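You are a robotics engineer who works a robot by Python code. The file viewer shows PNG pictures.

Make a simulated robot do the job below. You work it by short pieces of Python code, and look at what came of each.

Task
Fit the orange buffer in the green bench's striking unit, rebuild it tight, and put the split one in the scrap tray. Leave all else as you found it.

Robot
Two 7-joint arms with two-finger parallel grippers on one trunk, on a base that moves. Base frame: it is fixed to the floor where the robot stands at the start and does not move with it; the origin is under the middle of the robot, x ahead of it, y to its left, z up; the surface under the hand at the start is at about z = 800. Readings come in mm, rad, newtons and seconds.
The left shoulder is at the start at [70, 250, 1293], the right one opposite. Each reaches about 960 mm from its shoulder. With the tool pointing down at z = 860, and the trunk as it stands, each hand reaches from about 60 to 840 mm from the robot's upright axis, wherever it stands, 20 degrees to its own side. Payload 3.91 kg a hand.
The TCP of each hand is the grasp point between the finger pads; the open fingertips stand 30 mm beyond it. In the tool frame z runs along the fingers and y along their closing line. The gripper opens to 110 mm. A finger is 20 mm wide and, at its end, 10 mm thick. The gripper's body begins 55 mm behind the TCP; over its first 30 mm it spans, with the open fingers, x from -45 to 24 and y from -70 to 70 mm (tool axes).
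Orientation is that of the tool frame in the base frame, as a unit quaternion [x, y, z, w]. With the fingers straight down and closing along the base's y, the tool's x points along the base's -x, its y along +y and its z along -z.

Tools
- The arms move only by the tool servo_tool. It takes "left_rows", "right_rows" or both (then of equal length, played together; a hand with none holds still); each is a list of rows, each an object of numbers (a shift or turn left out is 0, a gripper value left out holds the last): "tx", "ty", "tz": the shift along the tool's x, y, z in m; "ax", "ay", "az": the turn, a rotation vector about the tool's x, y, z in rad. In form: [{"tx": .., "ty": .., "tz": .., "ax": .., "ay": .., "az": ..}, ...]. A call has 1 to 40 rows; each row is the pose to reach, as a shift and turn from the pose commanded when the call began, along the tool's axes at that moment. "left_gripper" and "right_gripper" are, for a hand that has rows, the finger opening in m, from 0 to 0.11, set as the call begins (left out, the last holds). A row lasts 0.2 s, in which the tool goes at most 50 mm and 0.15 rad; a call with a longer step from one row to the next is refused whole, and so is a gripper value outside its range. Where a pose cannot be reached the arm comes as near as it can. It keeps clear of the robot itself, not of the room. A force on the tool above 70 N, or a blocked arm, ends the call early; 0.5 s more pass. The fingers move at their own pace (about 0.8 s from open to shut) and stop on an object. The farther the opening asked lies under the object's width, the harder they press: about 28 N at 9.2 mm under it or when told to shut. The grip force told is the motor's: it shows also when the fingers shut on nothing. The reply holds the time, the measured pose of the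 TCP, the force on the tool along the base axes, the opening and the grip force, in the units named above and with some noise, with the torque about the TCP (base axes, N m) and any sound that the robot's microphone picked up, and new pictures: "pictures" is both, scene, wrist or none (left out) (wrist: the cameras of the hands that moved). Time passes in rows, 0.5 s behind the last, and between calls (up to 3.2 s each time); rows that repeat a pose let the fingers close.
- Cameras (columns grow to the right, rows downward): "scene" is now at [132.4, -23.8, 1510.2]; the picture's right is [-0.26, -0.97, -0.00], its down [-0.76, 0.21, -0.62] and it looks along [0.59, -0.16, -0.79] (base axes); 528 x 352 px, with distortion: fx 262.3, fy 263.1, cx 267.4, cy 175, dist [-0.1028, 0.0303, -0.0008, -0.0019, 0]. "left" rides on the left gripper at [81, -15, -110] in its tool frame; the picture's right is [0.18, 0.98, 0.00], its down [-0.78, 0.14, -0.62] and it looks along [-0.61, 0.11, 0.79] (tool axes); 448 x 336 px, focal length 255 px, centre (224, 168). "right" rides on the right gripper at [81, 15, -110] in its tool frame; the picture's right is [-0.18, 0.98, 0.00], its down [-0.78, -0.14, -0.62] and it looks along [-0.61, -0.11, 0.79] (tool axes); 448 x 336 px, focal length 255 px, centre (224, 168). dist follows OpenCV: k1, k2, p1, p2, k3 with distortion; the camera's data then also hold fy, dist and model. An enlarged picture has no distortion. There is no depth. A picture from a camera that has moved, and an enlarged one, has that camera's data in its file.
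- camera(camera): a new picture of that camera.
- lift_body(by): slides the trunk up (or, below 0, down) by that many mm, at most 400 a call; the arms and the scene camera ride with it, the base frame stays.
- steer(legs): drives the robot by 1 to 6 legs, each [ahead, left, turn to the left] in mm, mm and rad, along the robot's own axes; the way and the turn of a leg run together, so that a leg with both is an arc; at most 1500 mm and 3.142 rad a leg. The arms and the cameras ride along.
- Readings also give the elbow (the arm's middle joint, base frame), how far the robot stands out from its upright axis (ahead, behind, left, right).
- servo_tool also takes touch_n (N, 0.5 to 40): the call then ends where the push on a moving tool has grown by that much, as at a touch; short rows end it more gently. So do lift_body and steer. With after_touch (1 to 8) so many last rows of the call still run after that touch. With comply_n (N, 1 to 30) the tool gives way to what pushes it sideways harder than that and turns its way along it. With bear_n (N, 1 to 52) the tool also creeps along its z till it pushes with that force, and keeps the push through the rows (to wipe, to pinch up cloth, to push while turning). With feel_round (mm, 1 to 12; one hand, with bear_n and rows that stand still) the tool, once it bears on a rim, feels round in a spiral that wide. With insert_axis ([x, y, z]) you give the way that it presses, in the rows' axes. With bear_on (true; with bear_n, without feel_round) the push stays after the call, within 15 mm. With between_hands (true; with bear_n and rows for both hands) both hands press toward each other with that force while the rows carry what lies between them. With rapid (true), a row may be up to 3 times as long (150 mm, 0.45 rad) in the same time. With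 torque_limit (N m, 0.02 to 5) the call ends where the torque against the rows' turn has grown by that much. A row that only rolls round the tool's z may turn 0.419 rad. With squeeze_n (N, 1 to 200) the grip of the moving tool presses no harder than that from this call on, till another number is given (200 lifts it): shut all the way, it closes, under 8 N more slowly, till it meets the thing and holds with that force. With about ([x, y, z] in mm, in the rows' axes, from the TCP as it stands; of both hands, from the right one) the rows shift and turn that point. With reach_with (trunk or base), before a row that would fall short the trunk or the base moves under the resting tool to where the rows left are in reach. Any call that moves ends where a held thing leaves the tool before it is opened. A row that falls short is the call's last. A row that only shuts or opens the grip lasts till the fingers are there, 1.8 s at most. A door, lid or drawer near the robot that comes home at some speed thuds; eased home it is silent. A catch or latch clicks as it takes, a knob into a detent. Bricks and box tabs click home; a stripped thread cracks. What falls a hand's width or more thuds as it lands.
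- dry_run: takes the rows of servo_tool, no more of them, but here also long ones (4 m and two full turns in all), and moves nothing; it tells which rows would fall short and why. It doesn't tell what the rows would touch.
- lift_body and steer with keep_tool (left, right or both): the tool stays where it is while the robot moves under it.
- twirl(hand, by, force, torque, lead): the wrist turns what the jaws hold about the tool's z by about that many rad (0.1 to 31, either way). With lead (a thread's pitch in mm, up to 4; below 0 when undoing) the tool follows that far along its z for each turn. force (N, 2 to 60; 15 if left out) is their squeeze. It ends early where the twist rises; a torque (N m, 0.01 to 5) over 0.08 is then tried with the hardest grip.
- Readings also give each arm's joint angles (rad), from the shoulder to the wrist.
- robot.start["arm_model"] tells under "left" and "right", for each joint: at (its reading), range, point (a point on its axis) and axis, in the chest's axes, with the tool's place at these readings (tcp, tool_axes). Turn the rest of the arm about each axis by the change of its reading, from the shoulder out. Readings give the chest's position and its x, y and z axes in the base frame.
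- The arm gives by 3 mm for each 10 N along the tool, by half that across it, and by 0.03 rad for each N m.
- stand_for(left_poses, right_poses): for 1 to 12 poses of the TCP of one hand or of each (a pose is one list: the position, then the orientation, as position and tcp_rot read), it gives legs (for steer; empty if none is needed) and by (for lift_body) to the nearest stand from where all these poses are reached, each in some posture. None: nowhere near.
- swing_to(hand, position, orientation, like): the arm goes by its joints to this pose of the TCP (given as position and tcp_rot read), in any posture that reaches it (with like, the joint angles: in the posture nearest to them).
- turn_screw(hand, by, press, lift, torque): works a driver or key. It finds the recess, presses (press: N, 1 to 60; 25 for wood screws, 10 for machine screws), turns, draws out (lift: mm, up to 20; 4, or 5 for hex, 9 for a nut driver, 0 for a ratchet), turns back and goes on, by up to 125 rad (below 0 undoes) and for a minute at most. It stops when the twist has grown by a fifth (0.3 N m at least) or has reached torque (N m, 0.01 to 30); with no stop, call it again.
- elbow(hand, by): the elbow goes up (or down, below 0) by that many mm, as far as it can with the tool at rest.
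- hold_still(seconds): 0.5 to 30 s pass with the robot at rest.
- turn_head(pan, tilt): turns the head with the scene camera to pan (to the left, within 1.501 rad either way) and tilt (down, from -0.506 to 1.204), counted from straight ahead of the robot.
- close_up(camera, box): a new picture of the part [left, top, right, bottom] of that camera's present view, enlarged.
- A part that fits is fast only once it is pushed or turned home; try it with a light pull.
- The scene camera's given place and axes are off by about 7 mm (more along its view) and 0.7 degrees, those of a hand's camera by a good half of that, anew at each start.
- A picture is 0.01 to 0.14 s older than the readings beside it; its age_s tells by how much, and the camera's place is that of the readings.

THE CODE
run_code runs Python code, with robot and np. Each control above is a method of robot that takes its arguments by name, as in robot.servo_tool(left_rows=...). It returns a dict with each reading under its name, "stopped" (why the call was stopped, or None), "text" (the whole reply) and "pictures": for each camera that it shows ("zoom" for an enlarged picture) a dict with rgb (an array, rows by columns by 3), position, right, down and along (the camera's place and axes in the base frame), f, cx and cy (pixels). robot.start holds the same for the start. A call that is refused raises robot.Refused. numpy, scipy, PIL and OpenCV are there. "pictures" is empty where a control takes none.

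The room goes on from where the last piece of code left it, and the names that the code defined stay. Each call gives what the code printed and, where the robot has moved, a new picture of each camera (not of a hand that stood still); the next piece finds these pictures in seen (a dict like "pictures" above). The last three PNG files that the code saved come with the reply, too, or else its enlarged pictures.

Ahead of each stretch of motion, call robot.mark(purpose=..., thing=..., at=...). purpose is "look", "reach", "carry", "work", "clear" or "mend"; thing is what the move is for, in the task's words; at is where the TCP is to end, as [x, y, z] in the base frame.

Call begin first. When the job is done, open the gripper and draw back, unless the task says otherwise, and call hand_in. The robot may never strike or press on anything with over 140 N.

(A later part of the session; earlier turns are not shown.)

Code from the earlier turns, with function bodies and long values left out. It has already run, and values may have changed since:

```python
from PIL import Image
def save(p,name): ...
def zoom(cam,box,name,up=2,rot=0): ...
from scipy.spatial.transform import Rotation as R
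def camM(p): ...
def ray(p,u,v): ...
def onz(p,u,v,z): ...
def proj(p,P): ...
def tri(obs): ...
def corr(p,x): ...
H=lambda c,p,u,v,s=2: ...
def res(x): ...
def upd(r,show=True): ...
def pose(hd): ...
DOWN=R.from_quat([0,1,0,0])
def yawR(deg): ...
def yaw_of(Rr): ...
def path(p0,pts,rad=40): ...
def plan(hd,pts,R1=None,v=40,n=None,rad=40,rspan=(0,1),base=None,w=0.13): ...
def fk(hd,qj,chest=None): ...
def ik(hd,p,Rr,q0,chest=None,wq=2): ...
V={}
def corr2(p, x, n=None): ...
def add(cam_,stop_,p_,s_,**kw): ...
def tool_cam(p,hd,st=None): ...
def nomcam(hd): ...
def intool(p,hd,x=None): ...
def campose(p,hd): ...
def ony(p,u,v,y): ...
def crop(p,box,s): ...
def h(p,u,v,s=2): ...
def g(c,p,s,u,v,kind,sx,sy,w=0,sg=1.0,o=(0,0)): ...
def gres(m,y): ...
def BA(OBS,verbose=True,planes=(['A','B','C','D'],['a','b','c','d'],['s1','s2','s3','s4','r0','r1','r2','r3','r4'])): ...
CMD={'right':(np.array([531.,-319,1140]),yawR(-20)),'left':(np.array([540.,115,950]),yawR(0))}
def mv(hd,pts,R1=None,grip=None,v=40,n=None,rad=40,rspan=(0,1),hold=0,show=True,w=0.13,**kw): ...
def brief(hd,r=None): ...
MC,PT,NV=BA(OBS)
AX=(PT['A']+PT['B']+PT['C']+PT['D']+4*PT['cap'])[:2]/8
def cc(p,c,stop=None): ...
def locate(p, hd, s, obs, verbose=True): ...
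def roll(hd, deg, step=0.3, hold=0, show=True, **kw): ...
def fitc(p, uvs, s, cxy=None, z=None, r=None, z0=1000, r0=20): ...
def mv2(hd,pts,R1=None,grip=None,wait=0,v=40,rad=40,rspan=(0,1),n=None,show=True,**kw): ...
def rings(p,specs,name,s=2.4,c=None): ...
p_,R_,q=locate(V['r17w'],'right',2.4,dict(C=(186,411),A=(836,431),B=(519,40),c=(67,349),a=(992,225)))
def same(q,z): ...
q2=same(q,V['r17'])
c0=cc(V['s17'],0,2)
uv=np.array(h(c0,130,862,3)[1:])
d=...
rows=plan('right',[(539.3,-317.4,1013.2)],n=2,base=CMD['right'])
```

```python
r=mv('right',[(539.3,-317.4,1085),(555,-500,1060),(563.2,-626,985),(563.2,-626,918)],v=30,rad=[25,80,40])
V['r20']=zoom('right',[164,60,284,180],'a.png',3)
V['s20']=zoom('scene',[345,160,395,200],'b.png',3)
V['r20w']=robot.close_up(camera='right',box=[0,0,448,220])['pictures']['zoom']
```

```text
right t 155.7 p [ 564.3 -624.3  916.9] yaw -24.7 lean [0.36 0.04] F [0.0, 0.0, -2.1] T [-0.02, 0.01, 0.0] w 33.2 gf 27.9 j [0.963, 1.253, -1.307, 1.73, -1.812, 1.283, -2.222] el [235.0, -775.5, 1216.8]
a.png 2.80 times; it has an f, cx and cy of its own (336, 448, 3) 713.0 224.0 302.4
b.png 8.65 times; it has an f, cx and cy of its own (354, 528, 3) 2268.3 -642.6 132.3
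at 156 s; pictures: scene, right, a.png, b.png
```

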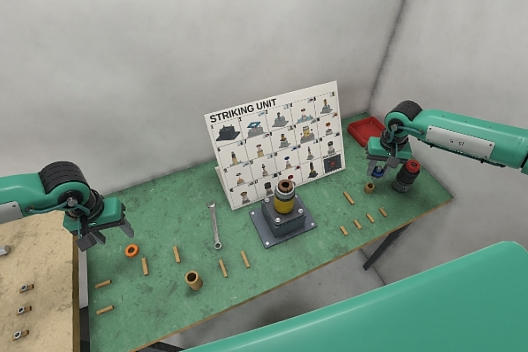

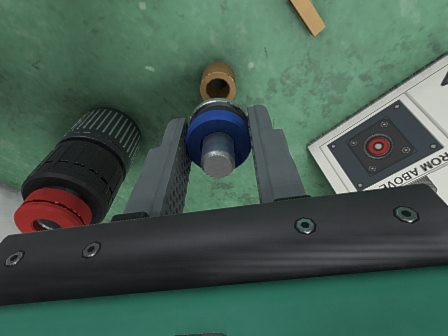

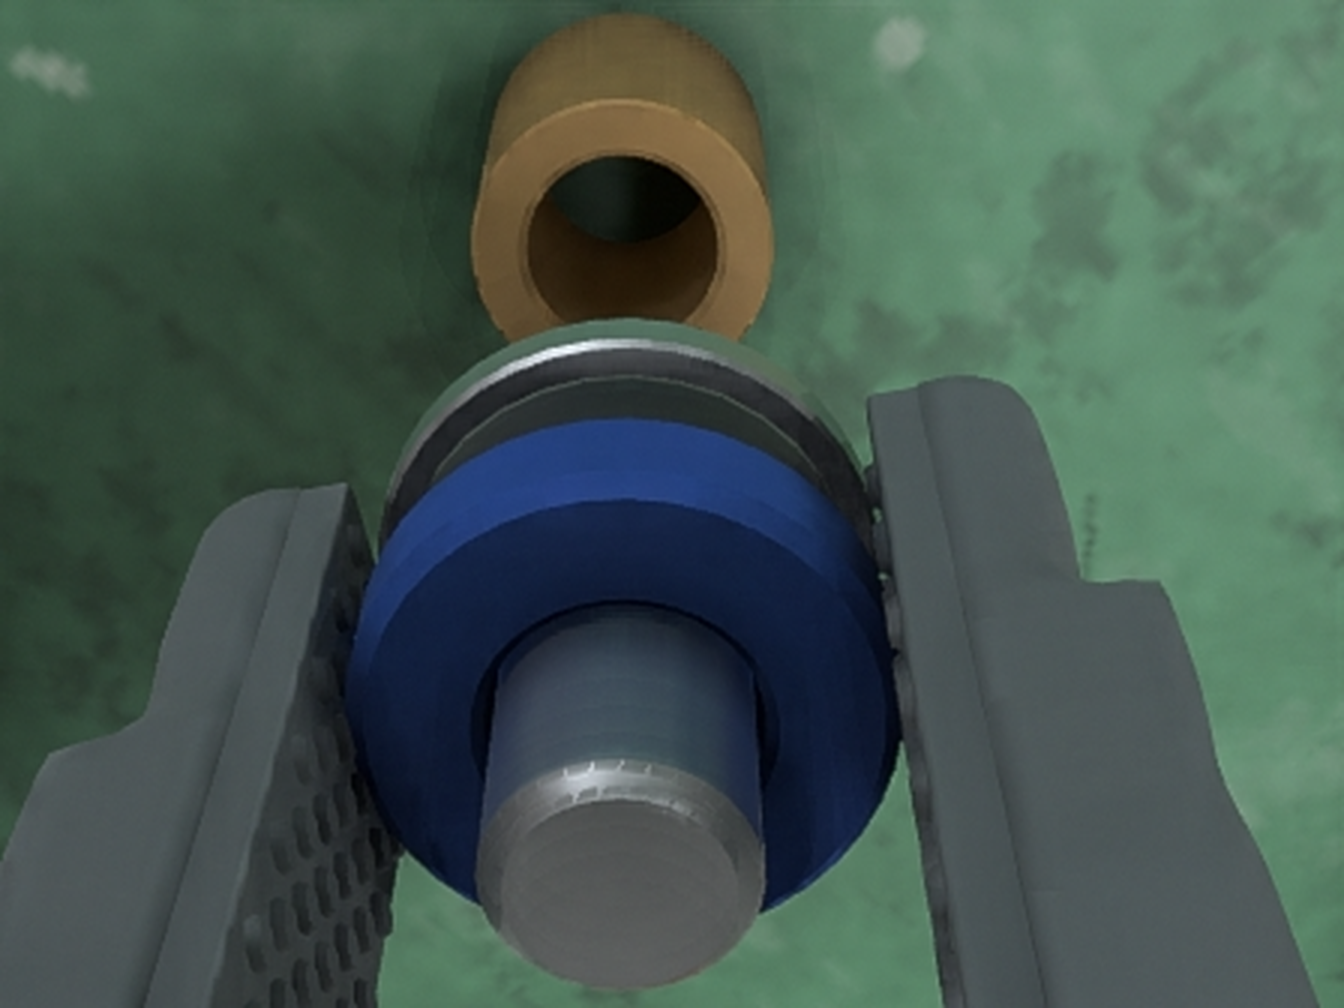

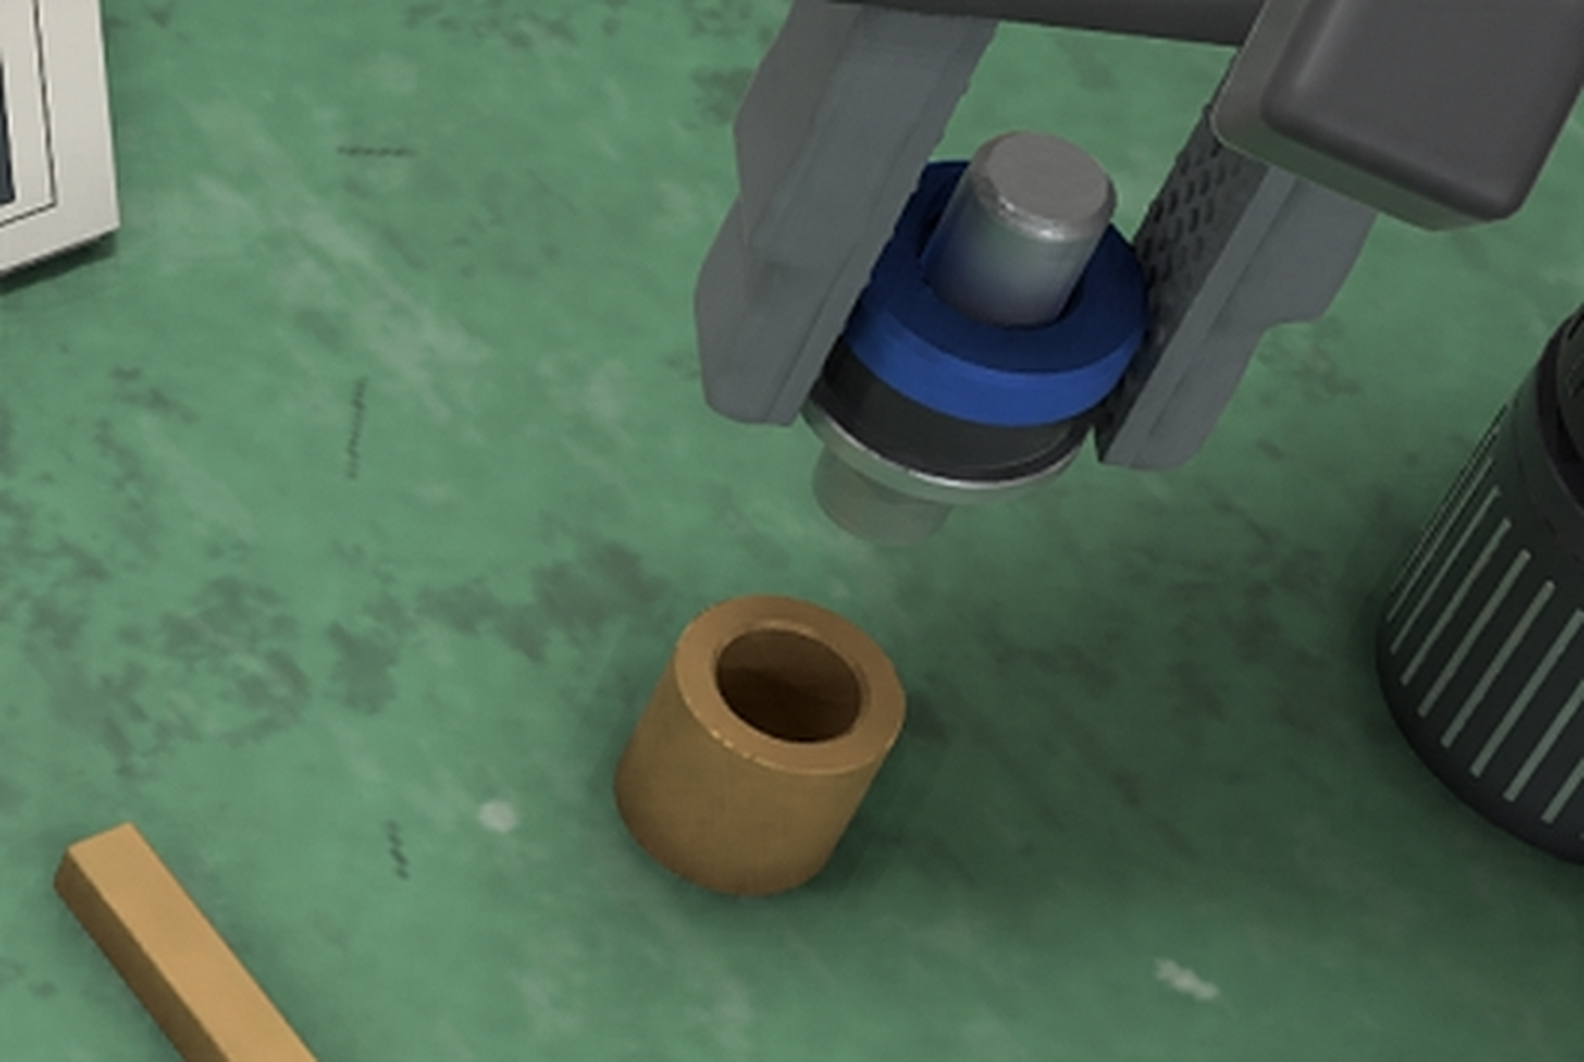

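```python
def camat(p,hd,P_,R_):
    n=intool(p,hd); q=dict(n); q['position']=P_+R_.apply(n['position'])
    for k in('right','down','along'): q[k]=R_.apply(n[k])
    return q
def est(hd,p):
    a,Ra=pose(hd); b,Rb=campose(p,hd); print('read',a,'cam',b,'cmd',CMD[hd][0],'lean',np.degrees(Ra.apply([0,0,1])[:2]),np.degrees(Rb.apply([0,0,1])[:2]))
    return (a+b+CMD[hd][0])/3,R.concatenate([Ra,Rb]).mean()
P_,R_=est('right',V['r20']); q=camat(V['r20'],'right',P_,R_); print(P_)
tb=[(471,248),(510,142),(622,99),(735,140),(774,245),(490,318),(757,315)]; th=[(528,248),(555,180),(623,156),(692,182),(718,248),(548,305),(697,305)]
for z in(832,834.25,836): print(fitc(q,tb,3,z=z),fitc(q,th,3,z=z))
top=fitc(q,[(501,890),(620,799),(740,890),(620,984)],3,z=P_[2]+14)[0]; print('anvil top',top,R_.inv().apply(top[:3]-P_))
c0=cc(V['s20'],0,2); uv=np.array(h(c0,1046,178,3)[1:]); d=uv-proj(c0,top[:3])[0]; print('shift',d); c0['cx']+=d[0]; c0['cy']+=d[1]
for z in(832,834.25,836): print('scene',fitc(c0,[(716,672),(780,629),(860,695),(805,742),(740,718),(835,648)],3,z=z))
print('pin end',fitc(c0,[(814,490),(840,530),(890,547),(935,535)],3,top[:2],r=8,z0=870))
```

```text
read [ 564.3 -624.3  916.9] cam [ 565.55 -624.24  918.21] cmd [ 563.2 -626.   918. ] lean [0.36 0.04] [0.31 0.07]
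[ 564.35 -624.85  917.7 ]
(array([ 564.55, -626.77,  832.  ,   13.9 ]), 0.67) (array([ 564.43, -626.7 ,  832.  ,    8.69]), 0.35)
(array([ 563.87, -626.24,  834.25,   13.74]), 0.67) (array([ 563.75, -626.16,  834.25,    8.59]), 0.35)
(array([ 563.34, -625.82,  836.  ,   13.61]), 0.67) (array([ 563.23, -625.75,  836.  ,    8.51]), 0.35)
anvil top [ 563.14 -624.05  931.7     6.37] [  1.36   0.26 -14.  ]
shift [-2.6   1.27]
scene (array([ 564.88, -627.31,  832.  ,    8.74]), 0.39)
scene (array([ 563.61, -625.8 ,  834.25,    8.71]), 0.39)
scene (array([ 562.61, -624.63,  836.  ,    8.69]), 0.39)
pin end (array([ 563.14, -624.05,  873.92,    8.  ]), 0.45)
at 156 s; pictures: none, as the robot has not moved
```

```python
CMD['right']=(P_.copy(),CMD['right'][1])
TUBE=np.array([564.6,-626.9])
r=mv('right',[(*TUBE,905),(*TUBE,884)],v=12,rad=5)
r=mv('right',[(*TUBE,856.5)],n=10,touch_n=2.5)
V['r21']=zoom('right',[164,60,284,180],'a.png',3)
V['s21']=zoom('scene',[345,160,395,200],'b.png',3)
```

```text
right t 157.0 p [ 565.2 -628.1  884.2] yaw -24.7 lean [0.36 0.04] F [0.2, -0.1, -1.8] T [-0.01, 0.0, 0.0] w 33.2 gf 27.5 j [0.922, 1.223, -1.325, 1.677, -1.836, 1.223, -2.236] el [240.5, -767.6, 1207.8]
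STOPPED stopped in row 10 (right hand): the force on the tool changed by as much as was asked; the commanded pose now lies on the row's line, as far along as the tool got
right t 159.6 p [ 564.8 -628.4  858.2] yaw -24.7 lean [0.36 0.04] F [-0.5, 0.3, -1.4] T [0.01, 0.01, -0.01] w 33.2 gf 27.9 j [0.888, 1.196, -1.337, 1.637, -1.855, 1.18, -2.241] el [244.2, -763.1, 1193.0]
   > stopped in row 10 (right hand): the force on the tool changed by as much as was asked; the commanded pose now lies on the row's line, as far along as the tool got
a.png 2.80 times; it has an f, cx and cy of its own (336, 448, 3) 713.0 224.0 302.4
b.png 8.65 times; it has an f, cx and cy of its own (354, 528, 3) 2268.3 -642.6 132.3
at 160 s; pictures: scene, right, a.png, b.png
```

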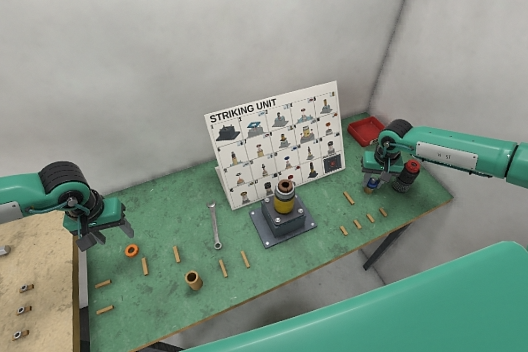

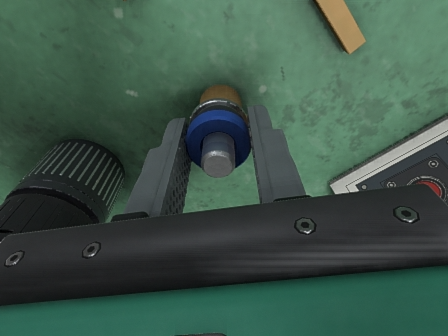

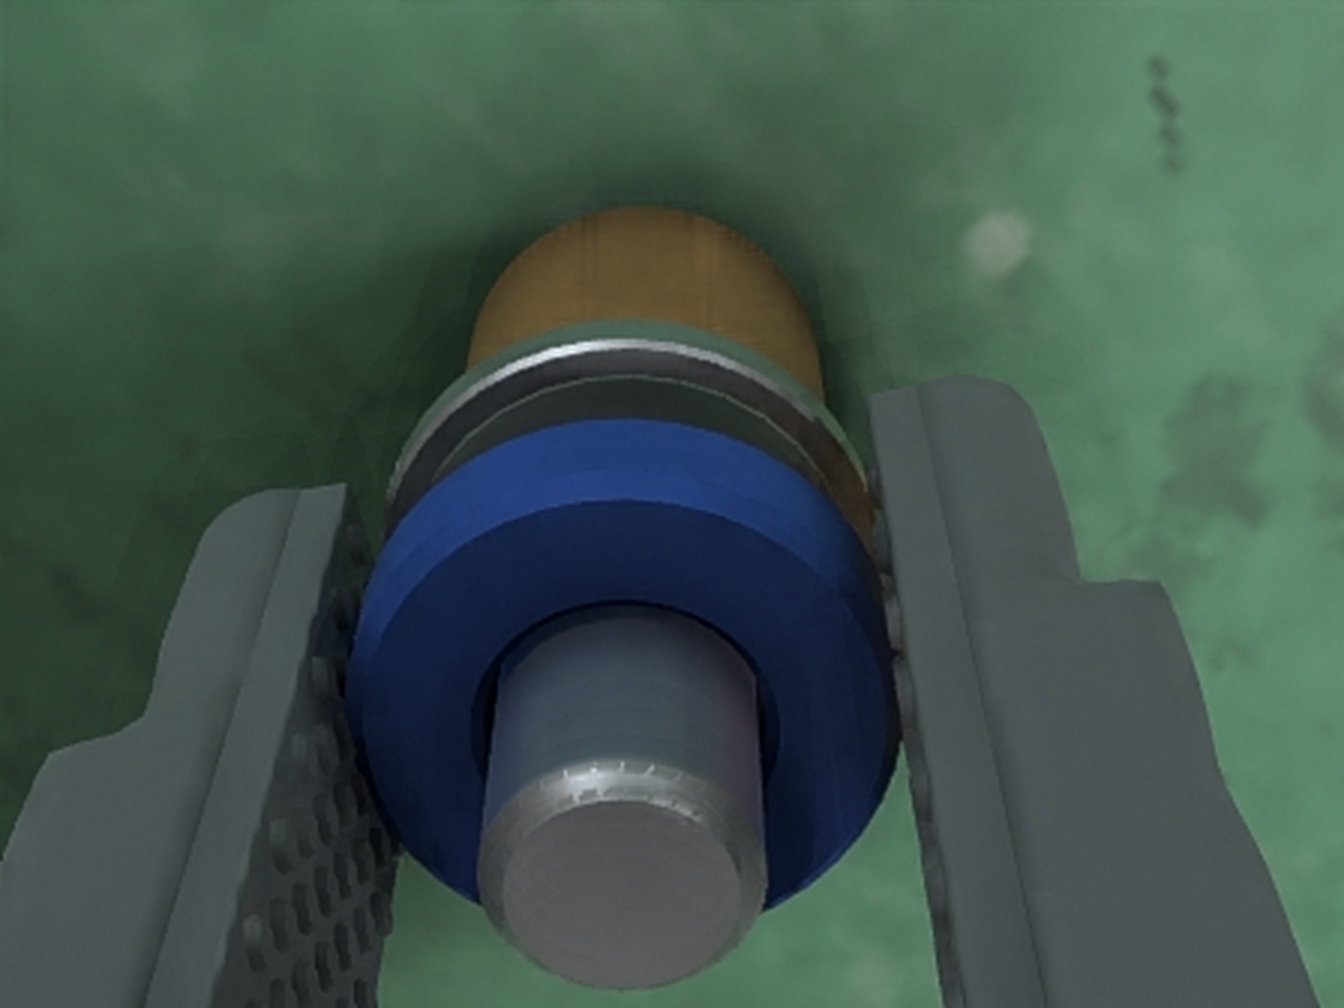

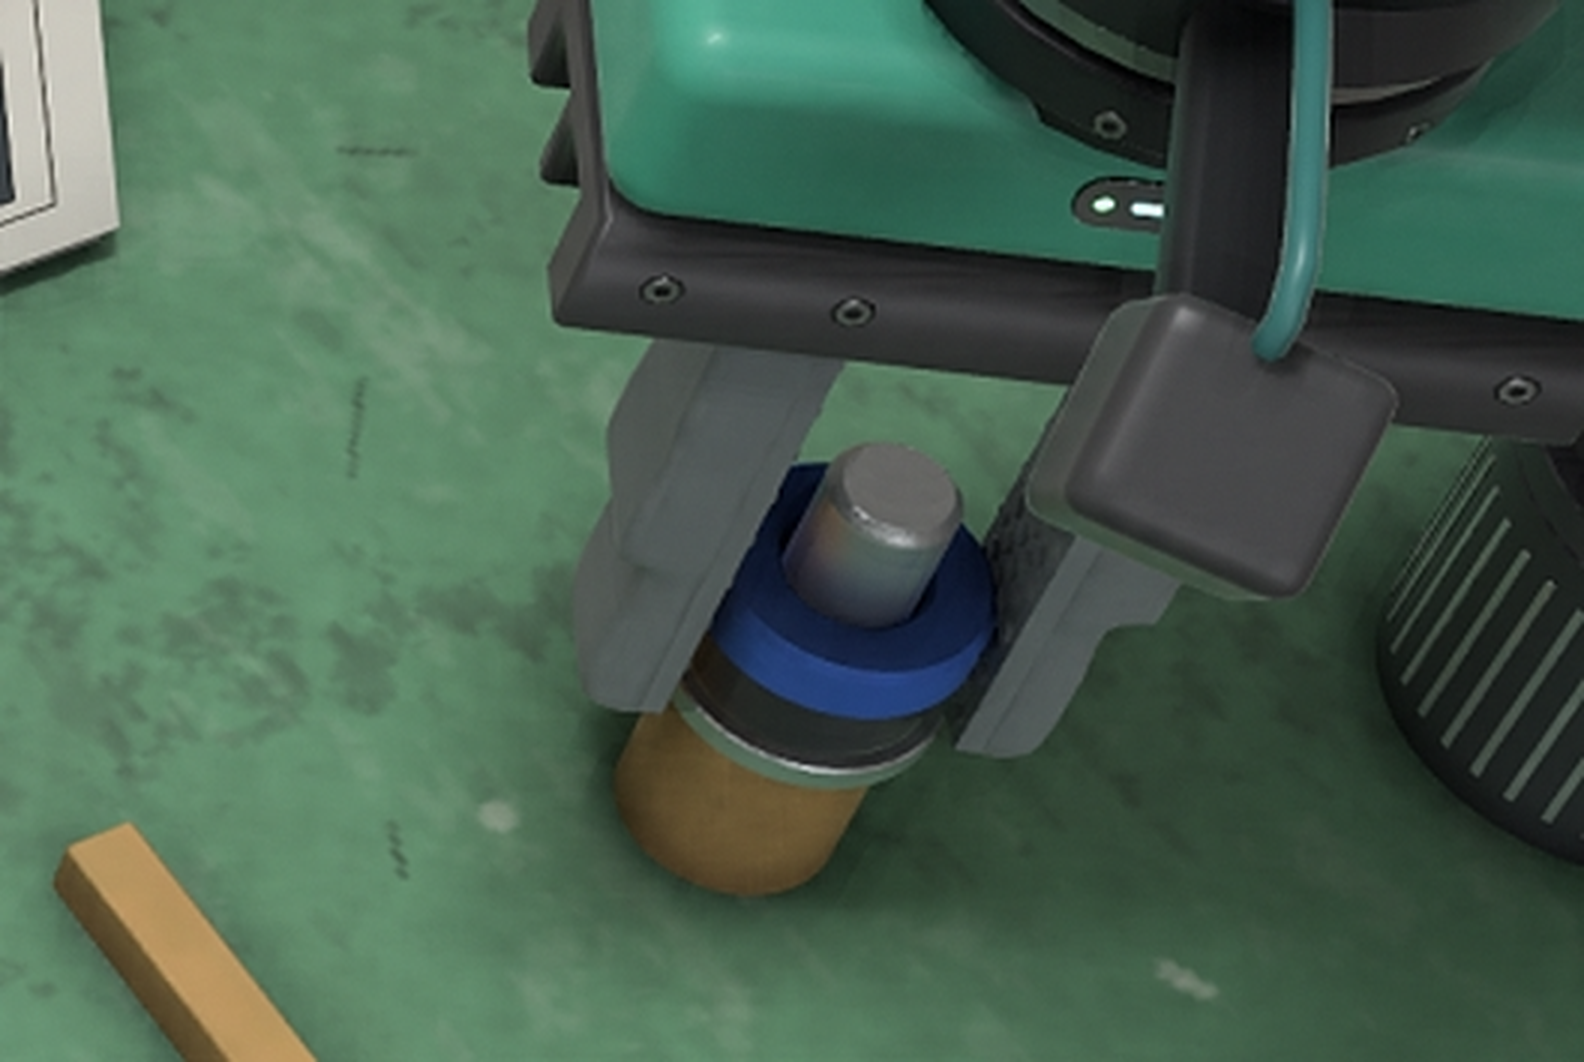

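```python
CMD['right']=(np.array([564.7,-627.5,858.0]),CMD['right'][1]); ASET=(CMD['right'][0].copy(),CMD['right'][1]); V['ASETw']=seen['right']
def both(rp,lp,rR=None,lR=None,rg=None,lg=None,n=None,rwait=0,lwait=0,rkw={},lkw={},**kw):
    rR=CMD['right'][1] if rR is None else rR; lR=CMD['left'][1] if lR is None else lR
    rr=[{}]*rwait+plan('right',rp,rR,base=CMD['right'],**rkw); lr=[{}]*lwait+plan('left',lp,lR,base=CMD['left'],**lkw)
    m=max(len(rr),len(lr)); rr+=[rr[-1]]*(m-len(rr)); lr+=[lr[-1]]*(m-len(lr))
    a=dict(right_rows=rr,left_rows=lr); a.update(kw)
    if rg is not None:a['right_gripper']=rg/1000
    if lg is not None:a['left_gripper']=lg/1000
    r=upd(robot.servo_tool(**a),False)
    if r['stopped']: print('STOPPED',r['stopped']); CMD['right']=pose('right'); CMD['left']=pose('left')
    else: CMD['right']=(np.array(rp[-1],float),rR); CMD['left']=(np.array(lp[-1],float),lR)
    brief('right',r); brief('left',r); return r
robot.mark(purpose='clear',thing='anvil with blue ring and washer',at=[564.7,-627.5,915])
r=mv2('right',[(564.7,-627.5,915)],grip=46,wait=2,v=25)
V['r22']=zoom('right',[164,60,284,180],'c.png',3)
robot.mark(purpose='reach',thing='split buffer (right), orange buffer (left)',at=[539.2,-317.4,1035])
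r=both([(562,-610,1000),(539.2,-400,1060),(539.2,-317.4,1035)],[(555.3,124.9,900),(555.3,124.9,865)],lg=50,rkw=dict(v=40,rad=60),lkw=dict(n=12))
V['r23']=zoom('right',[130,0,320,142],'a.png',2.4)
V['l23']=zoom('left',[164,60,284,180],'b.png',3)
```

```text
right t 161.3 p [ 563.8 -627.6  913.9] yaw -24.7 lean [0.36 0.04] F [0.0, -0.8, 0.6] T [0.0, -0.02, -0.01] w 45.9 gf 0.0 j [0.949, 1.251, -1.292, 1.719, -1.813, 1.281, -2.232] el [235.7, -773.4, 1216.6]
c.png 2.80 times; it has an f, cx and cy of its own (336, 448, 3) 713.0 224.0 302.4
right t 165.1 p [ 540.6 -318.2 1034.6] yaw -24.7 lean [ 0.22 -0.05] F [-0.7, 0.3, 0.3] T [-0.02, -0.02, 0.01] w 45.9 gf 0.2 j [1.166, 0.756, -1.274, 2.056, -1.834, 1.71, -1.471] el [396.9, -657.9, 1178.6]
left t 165.1 p [553.6 125.8 864.3] yaw 0.0 lean [0.11 0.  ] F [-0.4, 0.3, 0.9] T [0.0, -0.01, 0.02] w 50.0 gf 0.1 j [1.426, 0.873, -2.04, 1.848, -1.854, 1.045, -2.066] el [380.7, 397.7, 1246.0]
a.png 2.36 times; it has an f, cx and cy of its own (336, 448, 3) 600.4 221.6 396.1
b.png 2.80 times; it has an f, cx and cy of its own (336, 448, 3) 713.0 224.0 302.4
at 165 s; pictures: scene, right, left, c.png, a.png, b.png
```

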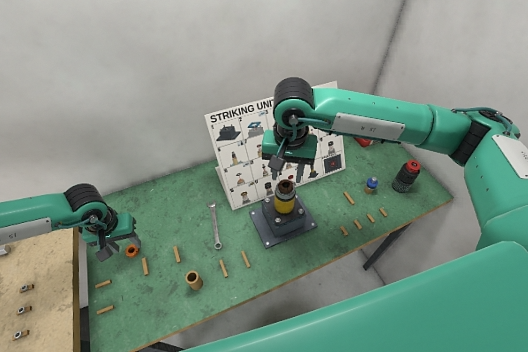

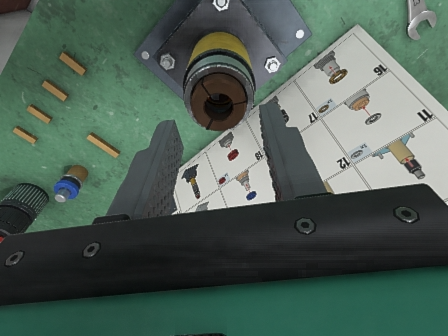

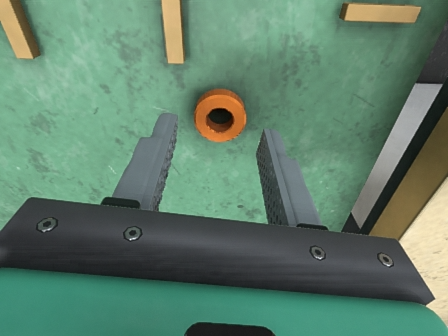

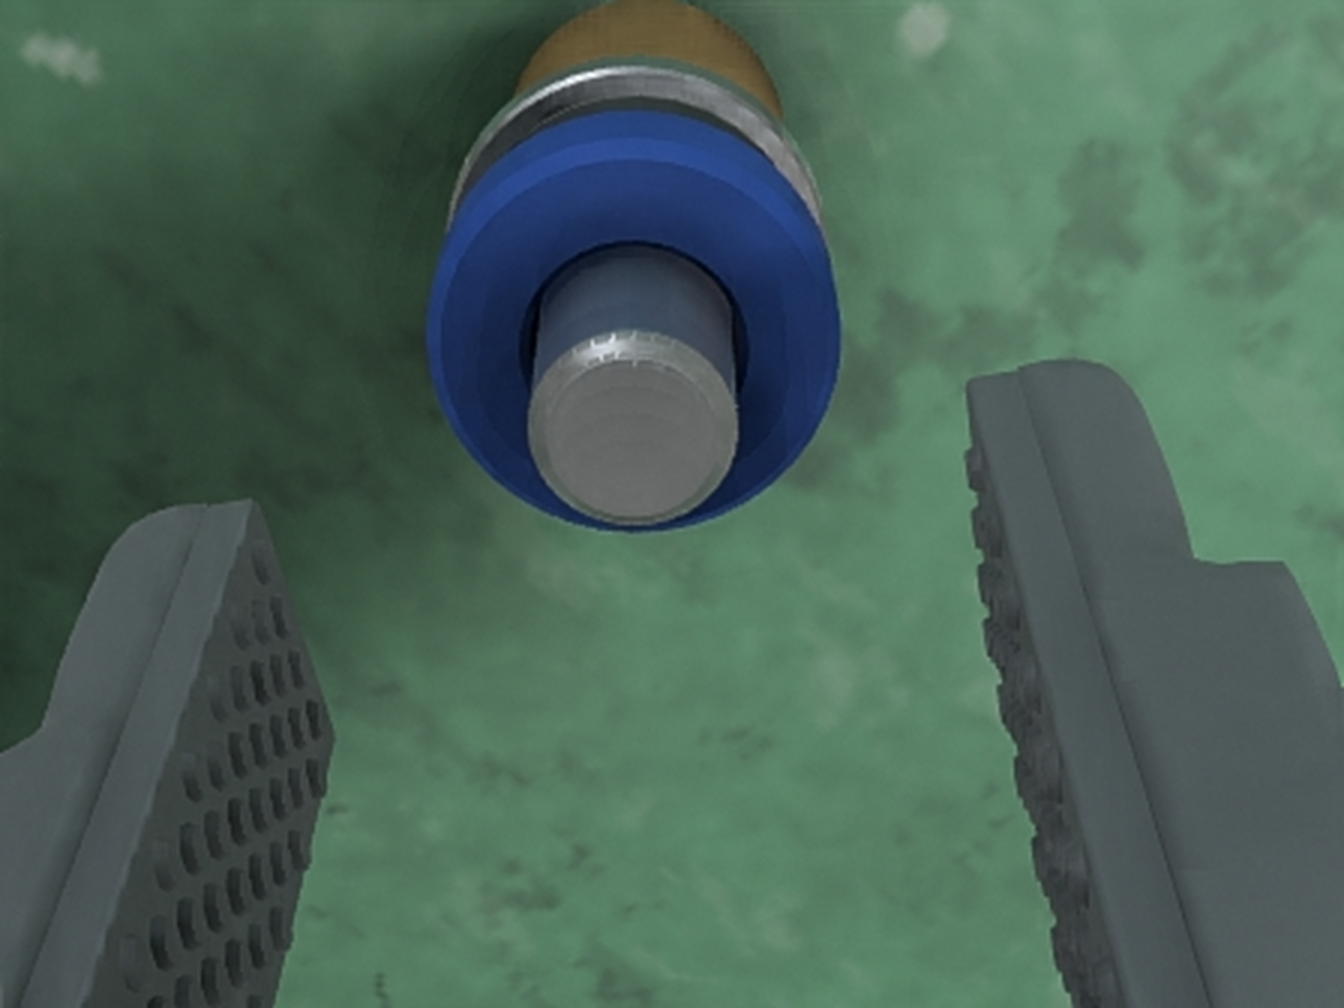

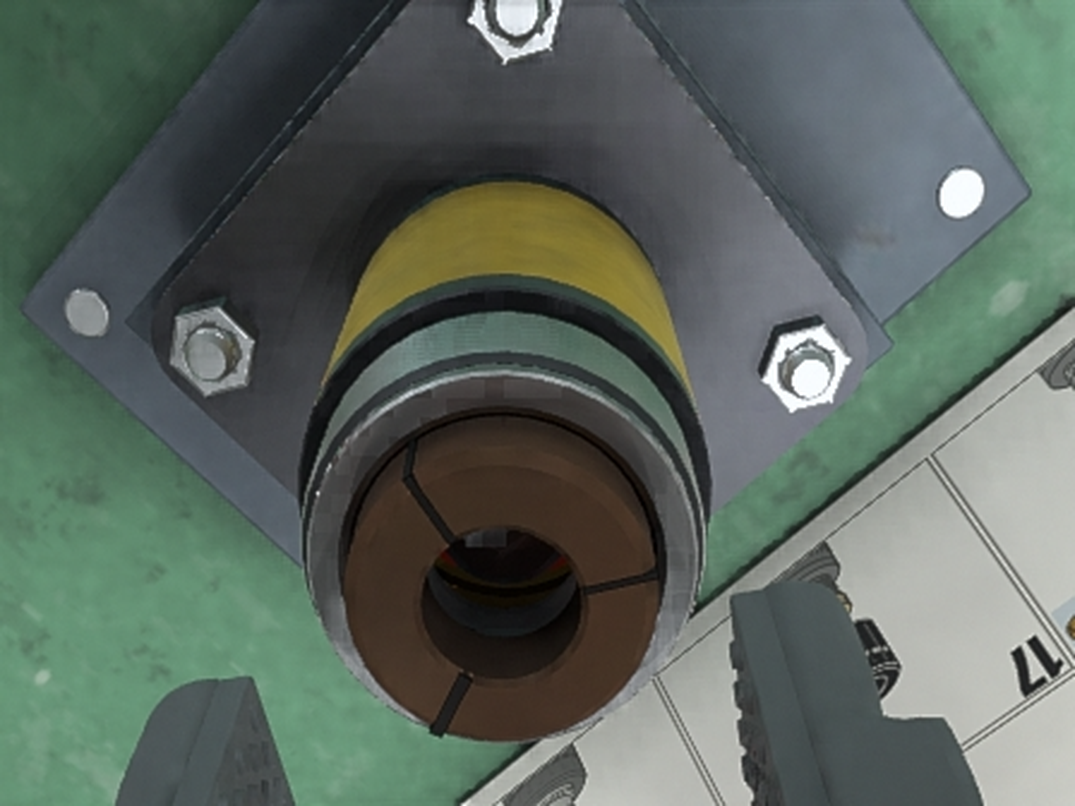

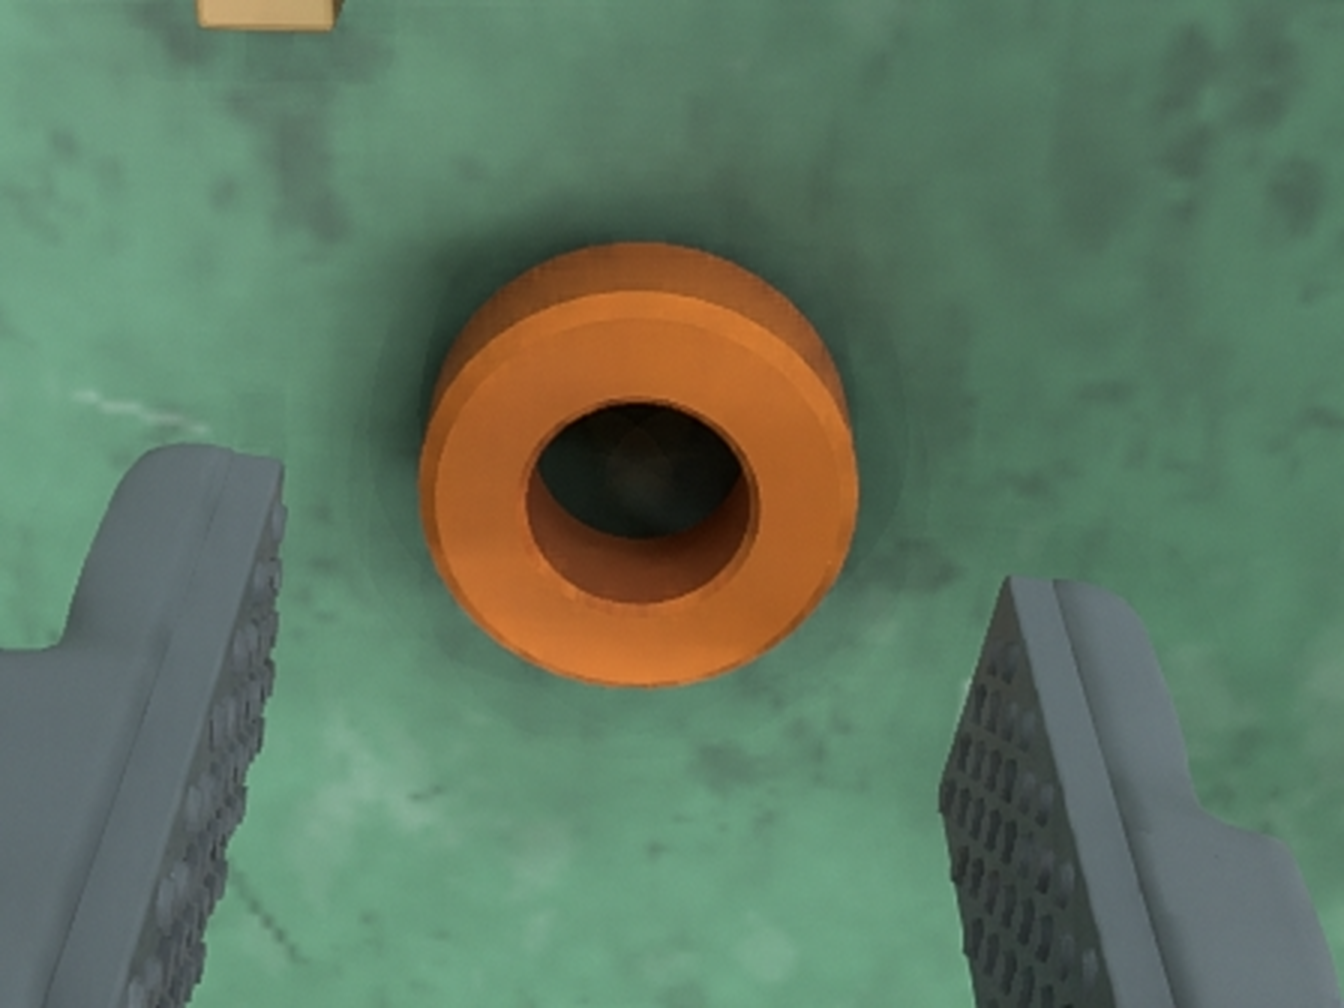

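```python
p_,R_,q=locate(V['r23'],'right',2.4,dict(C=(206,359),A=(809,379),B=(517,12),c=(87,312),a=(961,192)))
print('old hole',fitc(q,[(421,603),(503,529),(582,607),(500,678)],2.4,z=988.5))
PL,RL=est('left',V['l23']); ql=camat(V['l23'],'left',PL,RL); print(PL)
flat=[(436,497),(640,318),(842,500),(490,380),(790,382),(500,625),(780,628)]; outer=[(419,492),(640,290),(859,495),(478,358),(800,358),(640,688),(480,625),(797,630)]
cl=cc(V['l2'],1,2)
for z in(819,820.5,822):
    print(z,fitc(ql,flat,3,z=z),fitc(ql,outer,3,z=z-1.4),'| earlier',fitc(cl,[(316,430),(540,221),(765,435),(540,650)],2.4,z=z)[0])
```

```text
TCP [ 541.11 -317.65 1036.06] lean [ 0.26 -0.05] cost 6.6 vs cmd [ 1.91 -0.25  1.06]
old hole (array([ 539.11, -316.98,  988.5 ,    9.08]), 0.17)
read [553.6 125.8 864.3] cam [555.18 127.89 864.93] cmd [555.3 124.9 865. ] lean [0.11 0.  ] [ 0.1  -0.03]
[554.69 126.2  864.74]
819 (array([555.74, 126.88, 819.  ,  16.22]), 0.58) (array([555.9 , 126.89, 817.6 ,  17.87]), 0.41) | earlier [556.01 125.16 819.    16.39]
820.5 (array([554.96, 126.76, 820.5 ,  16.07]), 0.58) (array([555.12, 126.77, 819.1 ,  17.7 ]), 0.41) | earlier [555.41 125.02 820.5   16.29]
822 (array([554.17, 126.65, 822.  ,  15.91]), 0.58) (array([554.34, 126.66, 820.6 ,  17.53]), 0.41) | earlier [554.8  124.88 822.    16.19]
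at 165 s; pictures: none, as the robot has not moved
```

```python
c0=cc(V['s20'],0,2); c0['cx']+=-2.6; c0['cy']+=1.27
print('tube foot',fitc(c0,[(614,790),(630,838),(670,874),(750,896),(815,868)],3,(564.05,-626.35),r=13.85,z0=807))
q=camat(V['r20'],'right',np.array([564.35,-624.85,917.7]),ASET[1])
for z,c in((818,(556.3,126.95)),(820.5,(555.05,126.77))):
    rr_=fitc(ql,outer,3,z=z-1.4)[0][3]; hr=fitc(ql,[(527,503),(640,403),(751,503),(640,604)],3,z=z-.6)[0]
    print(z,rr_,hr,'outer bottom',fitc(ql,[(640,242),(530,272),(750,272),(455,350),(825,355)],3,c,r=rr_,z0=808),'hole bottom',fitc(ql,[(640,540),(580,522),(700,522),(542,482),(738,485)],3,hr[:2],r=hr[3],z0=808))
p_,R_,q=locate(V['r23'],'right',2.4,dict(C=(206,359),A=(809,379),B=(517,12),c=(87,312),a=(961,192)),False)
print('old outer',fitc(q,[(346,600),(375,690),(500,742),(625,695),(658,605)],2.4,z=987.5))
ql2=camat(seen['left'],'left',PL,RL); print('s2 end',[onz(ql2,176,62,z) for z in(812,814.5)])
```

```text
tube foot (array([ 564.05, -626.35,  807.49,   13.85]), 0.92)
818 17.98 [556.36 126.91 817.4    9.14] outer bottom (array([556.3 , 126.95, 807.12,  17.98]), 0.82) hole bottom (array([556.36, 126.91, 806.27,   9.14]), 0.34)
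820.5 17.7 [555.06 126.71 819.9    9.  ] outer bottom (array([555.05, 126.77, 809.65,  17.7 ]), 0.82) hole bottom (array([555.06, 126.71, 808.93,   9.  ]), 0.33)
old outer (array([ 539.74, -317.43,  987.5 ,   17.9 ]), 1.11)
s2 end [array([524.61,  94.09, 812.  ]), array([523.84,  94.41, 814.5 ])]
at 165 s; pictures: none, as the robot has not moved
```

```python
CMD['right']=(np.array([540.9,-317.7,1035.7]),CMD['right'][1]); CMD['left']=(PL.copy(),CMD['left'][1])
robot.mark(purpose='reach',thing='split buffer (right), orange buffer (left)',at=[539.2,-317.3,1005.2])
r=both([(539.2,-317.3,1024),(539.2,-317.3,1005.2)],[(555.5,126.8,855),(555.5,126.8,835.8)],rg=43,lg=44,rkw=dict(n=5,rad=4),lkw=dict(n=5,rad=4))
V['r24']=zoom('right',[130,0,320,142],'a.png',2.4)
V['l24']=zoom('left',[164,60,284,180],'b.png',3)
V['s24']=zoom('scene',[266,174,306,204],'c.png',3)
```

```text
right t 166.5 p [ 537.8 -316.6 1003.8] yaw -24.7 lean [ 0.22 -0.05] F [0.1, 0.3, 0.3] T [-0.02, -0.01, 0.03] w 43.0 gf 0.1 j [1.124, 0.756, -1.312, 2.044, -1.888, 1.662, -1.48] el [393.2, -659.6, 1169.9]
left t 166.5 p [556.  127.  835.9] yaw 0.0 lean [ 0.   -0.11] F [-0.1, 0.1, 0.3] T [0.0, -0.05, 0.0] w 43.9 gf 0.2 j [1.395, 0.838, -2.075, 1.792, -1.871, 0.986, -2.065] el [391.8, 389.0, 1235.9]
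a.png 2.36 times; it has an f, cx and cy of its own (336, 448, 3) 600.4 221.6 396.1
b.png 2.80 times; it has an f, cx and cy of its own (336, 448, 3) 713.0 224.0 302.4
c.png 11.80 times; it has an f, cx and cy of its own (354, 528, 3) 3096.3 43.2 11.5
at 166 s; pictures: scene, right, left, a.png, b.png, c.png
```

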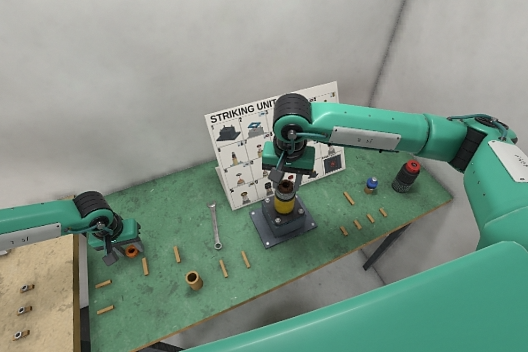

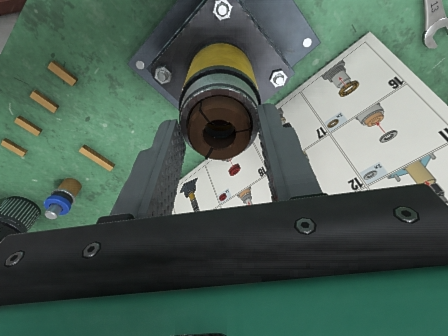

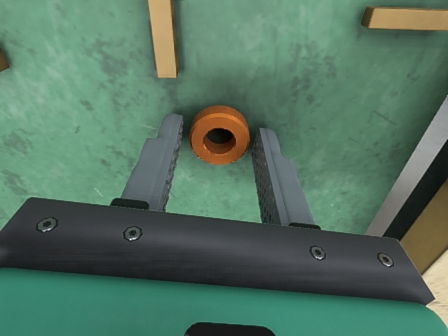

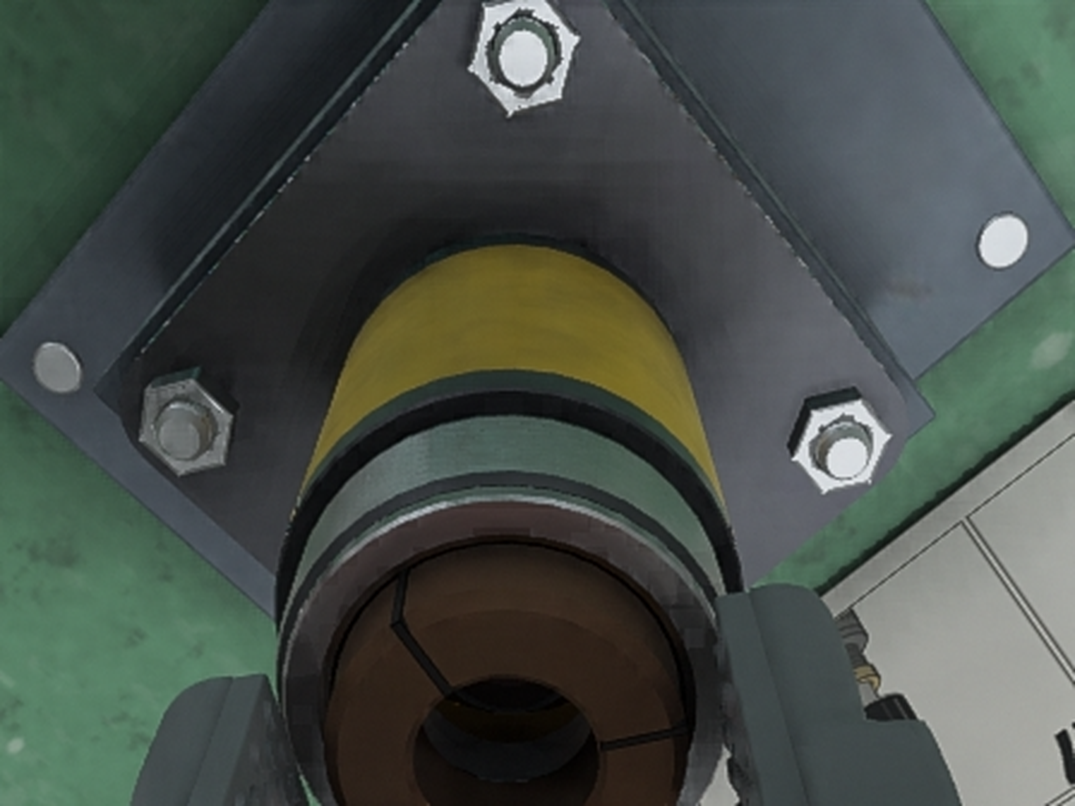

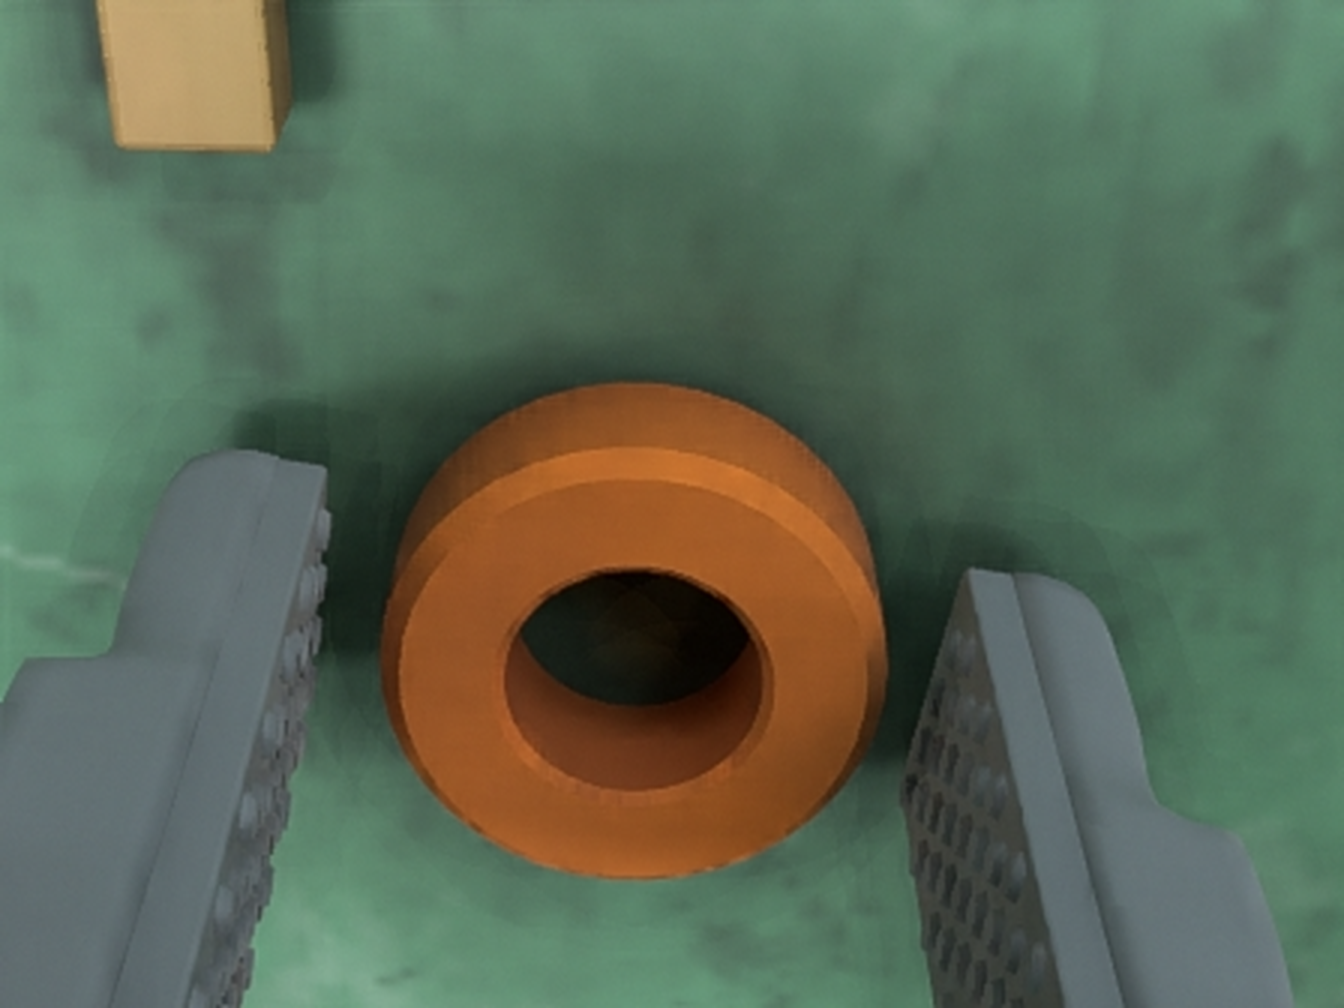

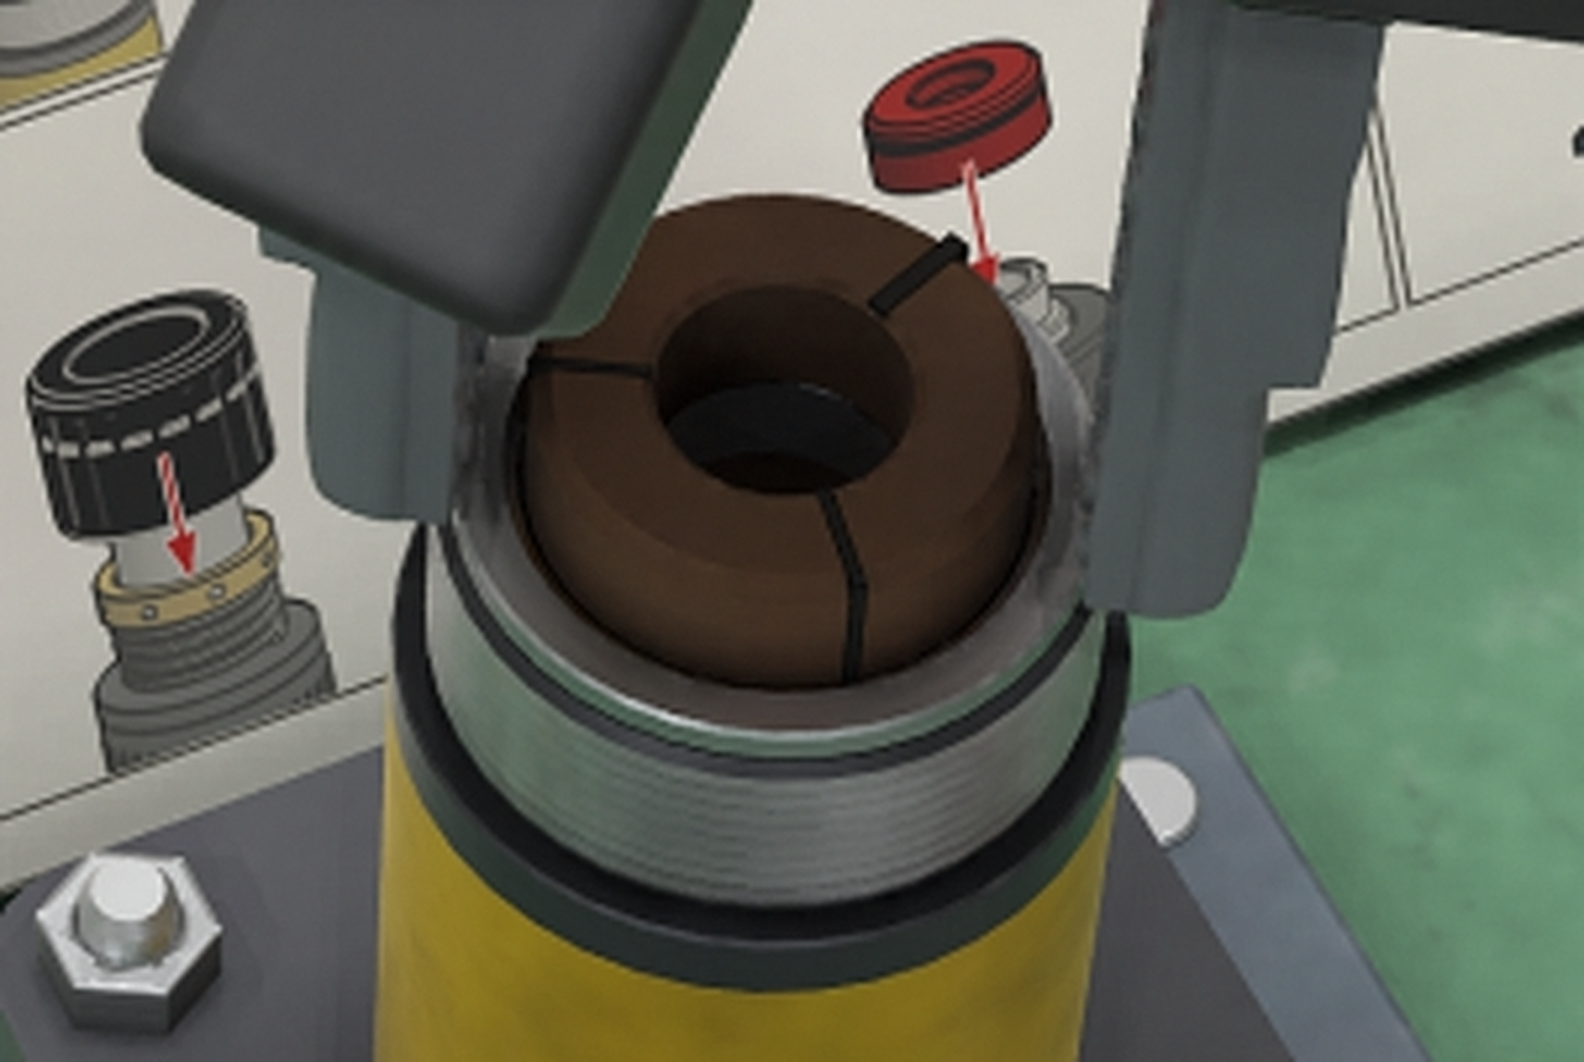

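```python
I3=R.identity()
qlt=camat(V['l24'],'left',np.array([555.6,126.9,835.8]),DOWN)
flat=[(399,685),(636,479),(869,688),(470,545),(802,548),(470,815),(795,818)]
for z in(818.5,819.5,820.5): print(fitc(qlt,flat,3,z=z))
p_,R_,q=locate(V['r24'],'right',2.4,dict(C=(180,434),A=(847,456),B=(522,56),c=(57,367),a=(1002,240)))
V['s25']=zoom('scene',[335,105,405,160],'a.png',2)
Image.fromarray(V['r1b']['rgb']).resize((448*3,336*3),Image.LANCZOS).save('b.png')
```

```text
(array([555.89, 127.35, 818.5 ,  16.26]), 1.07)
(array([555.26, 127.25, 819.5 ,  16.13]), 1.07)
(array([554.63, 127.16, 820.5 ,  16.01]), 1.07)
TCP [ 538.88 -317.31 1005.58] lean [ 0.18 -0.02] cost 6.9 vs cmd [-0.32 -0.01  0.38]
a.png 6.19 times; it has an f, cx and cy of its own (354, 528, 3) 1622.8 -389.0 447.1
at 166 s; pictures: a.png, b.png
```

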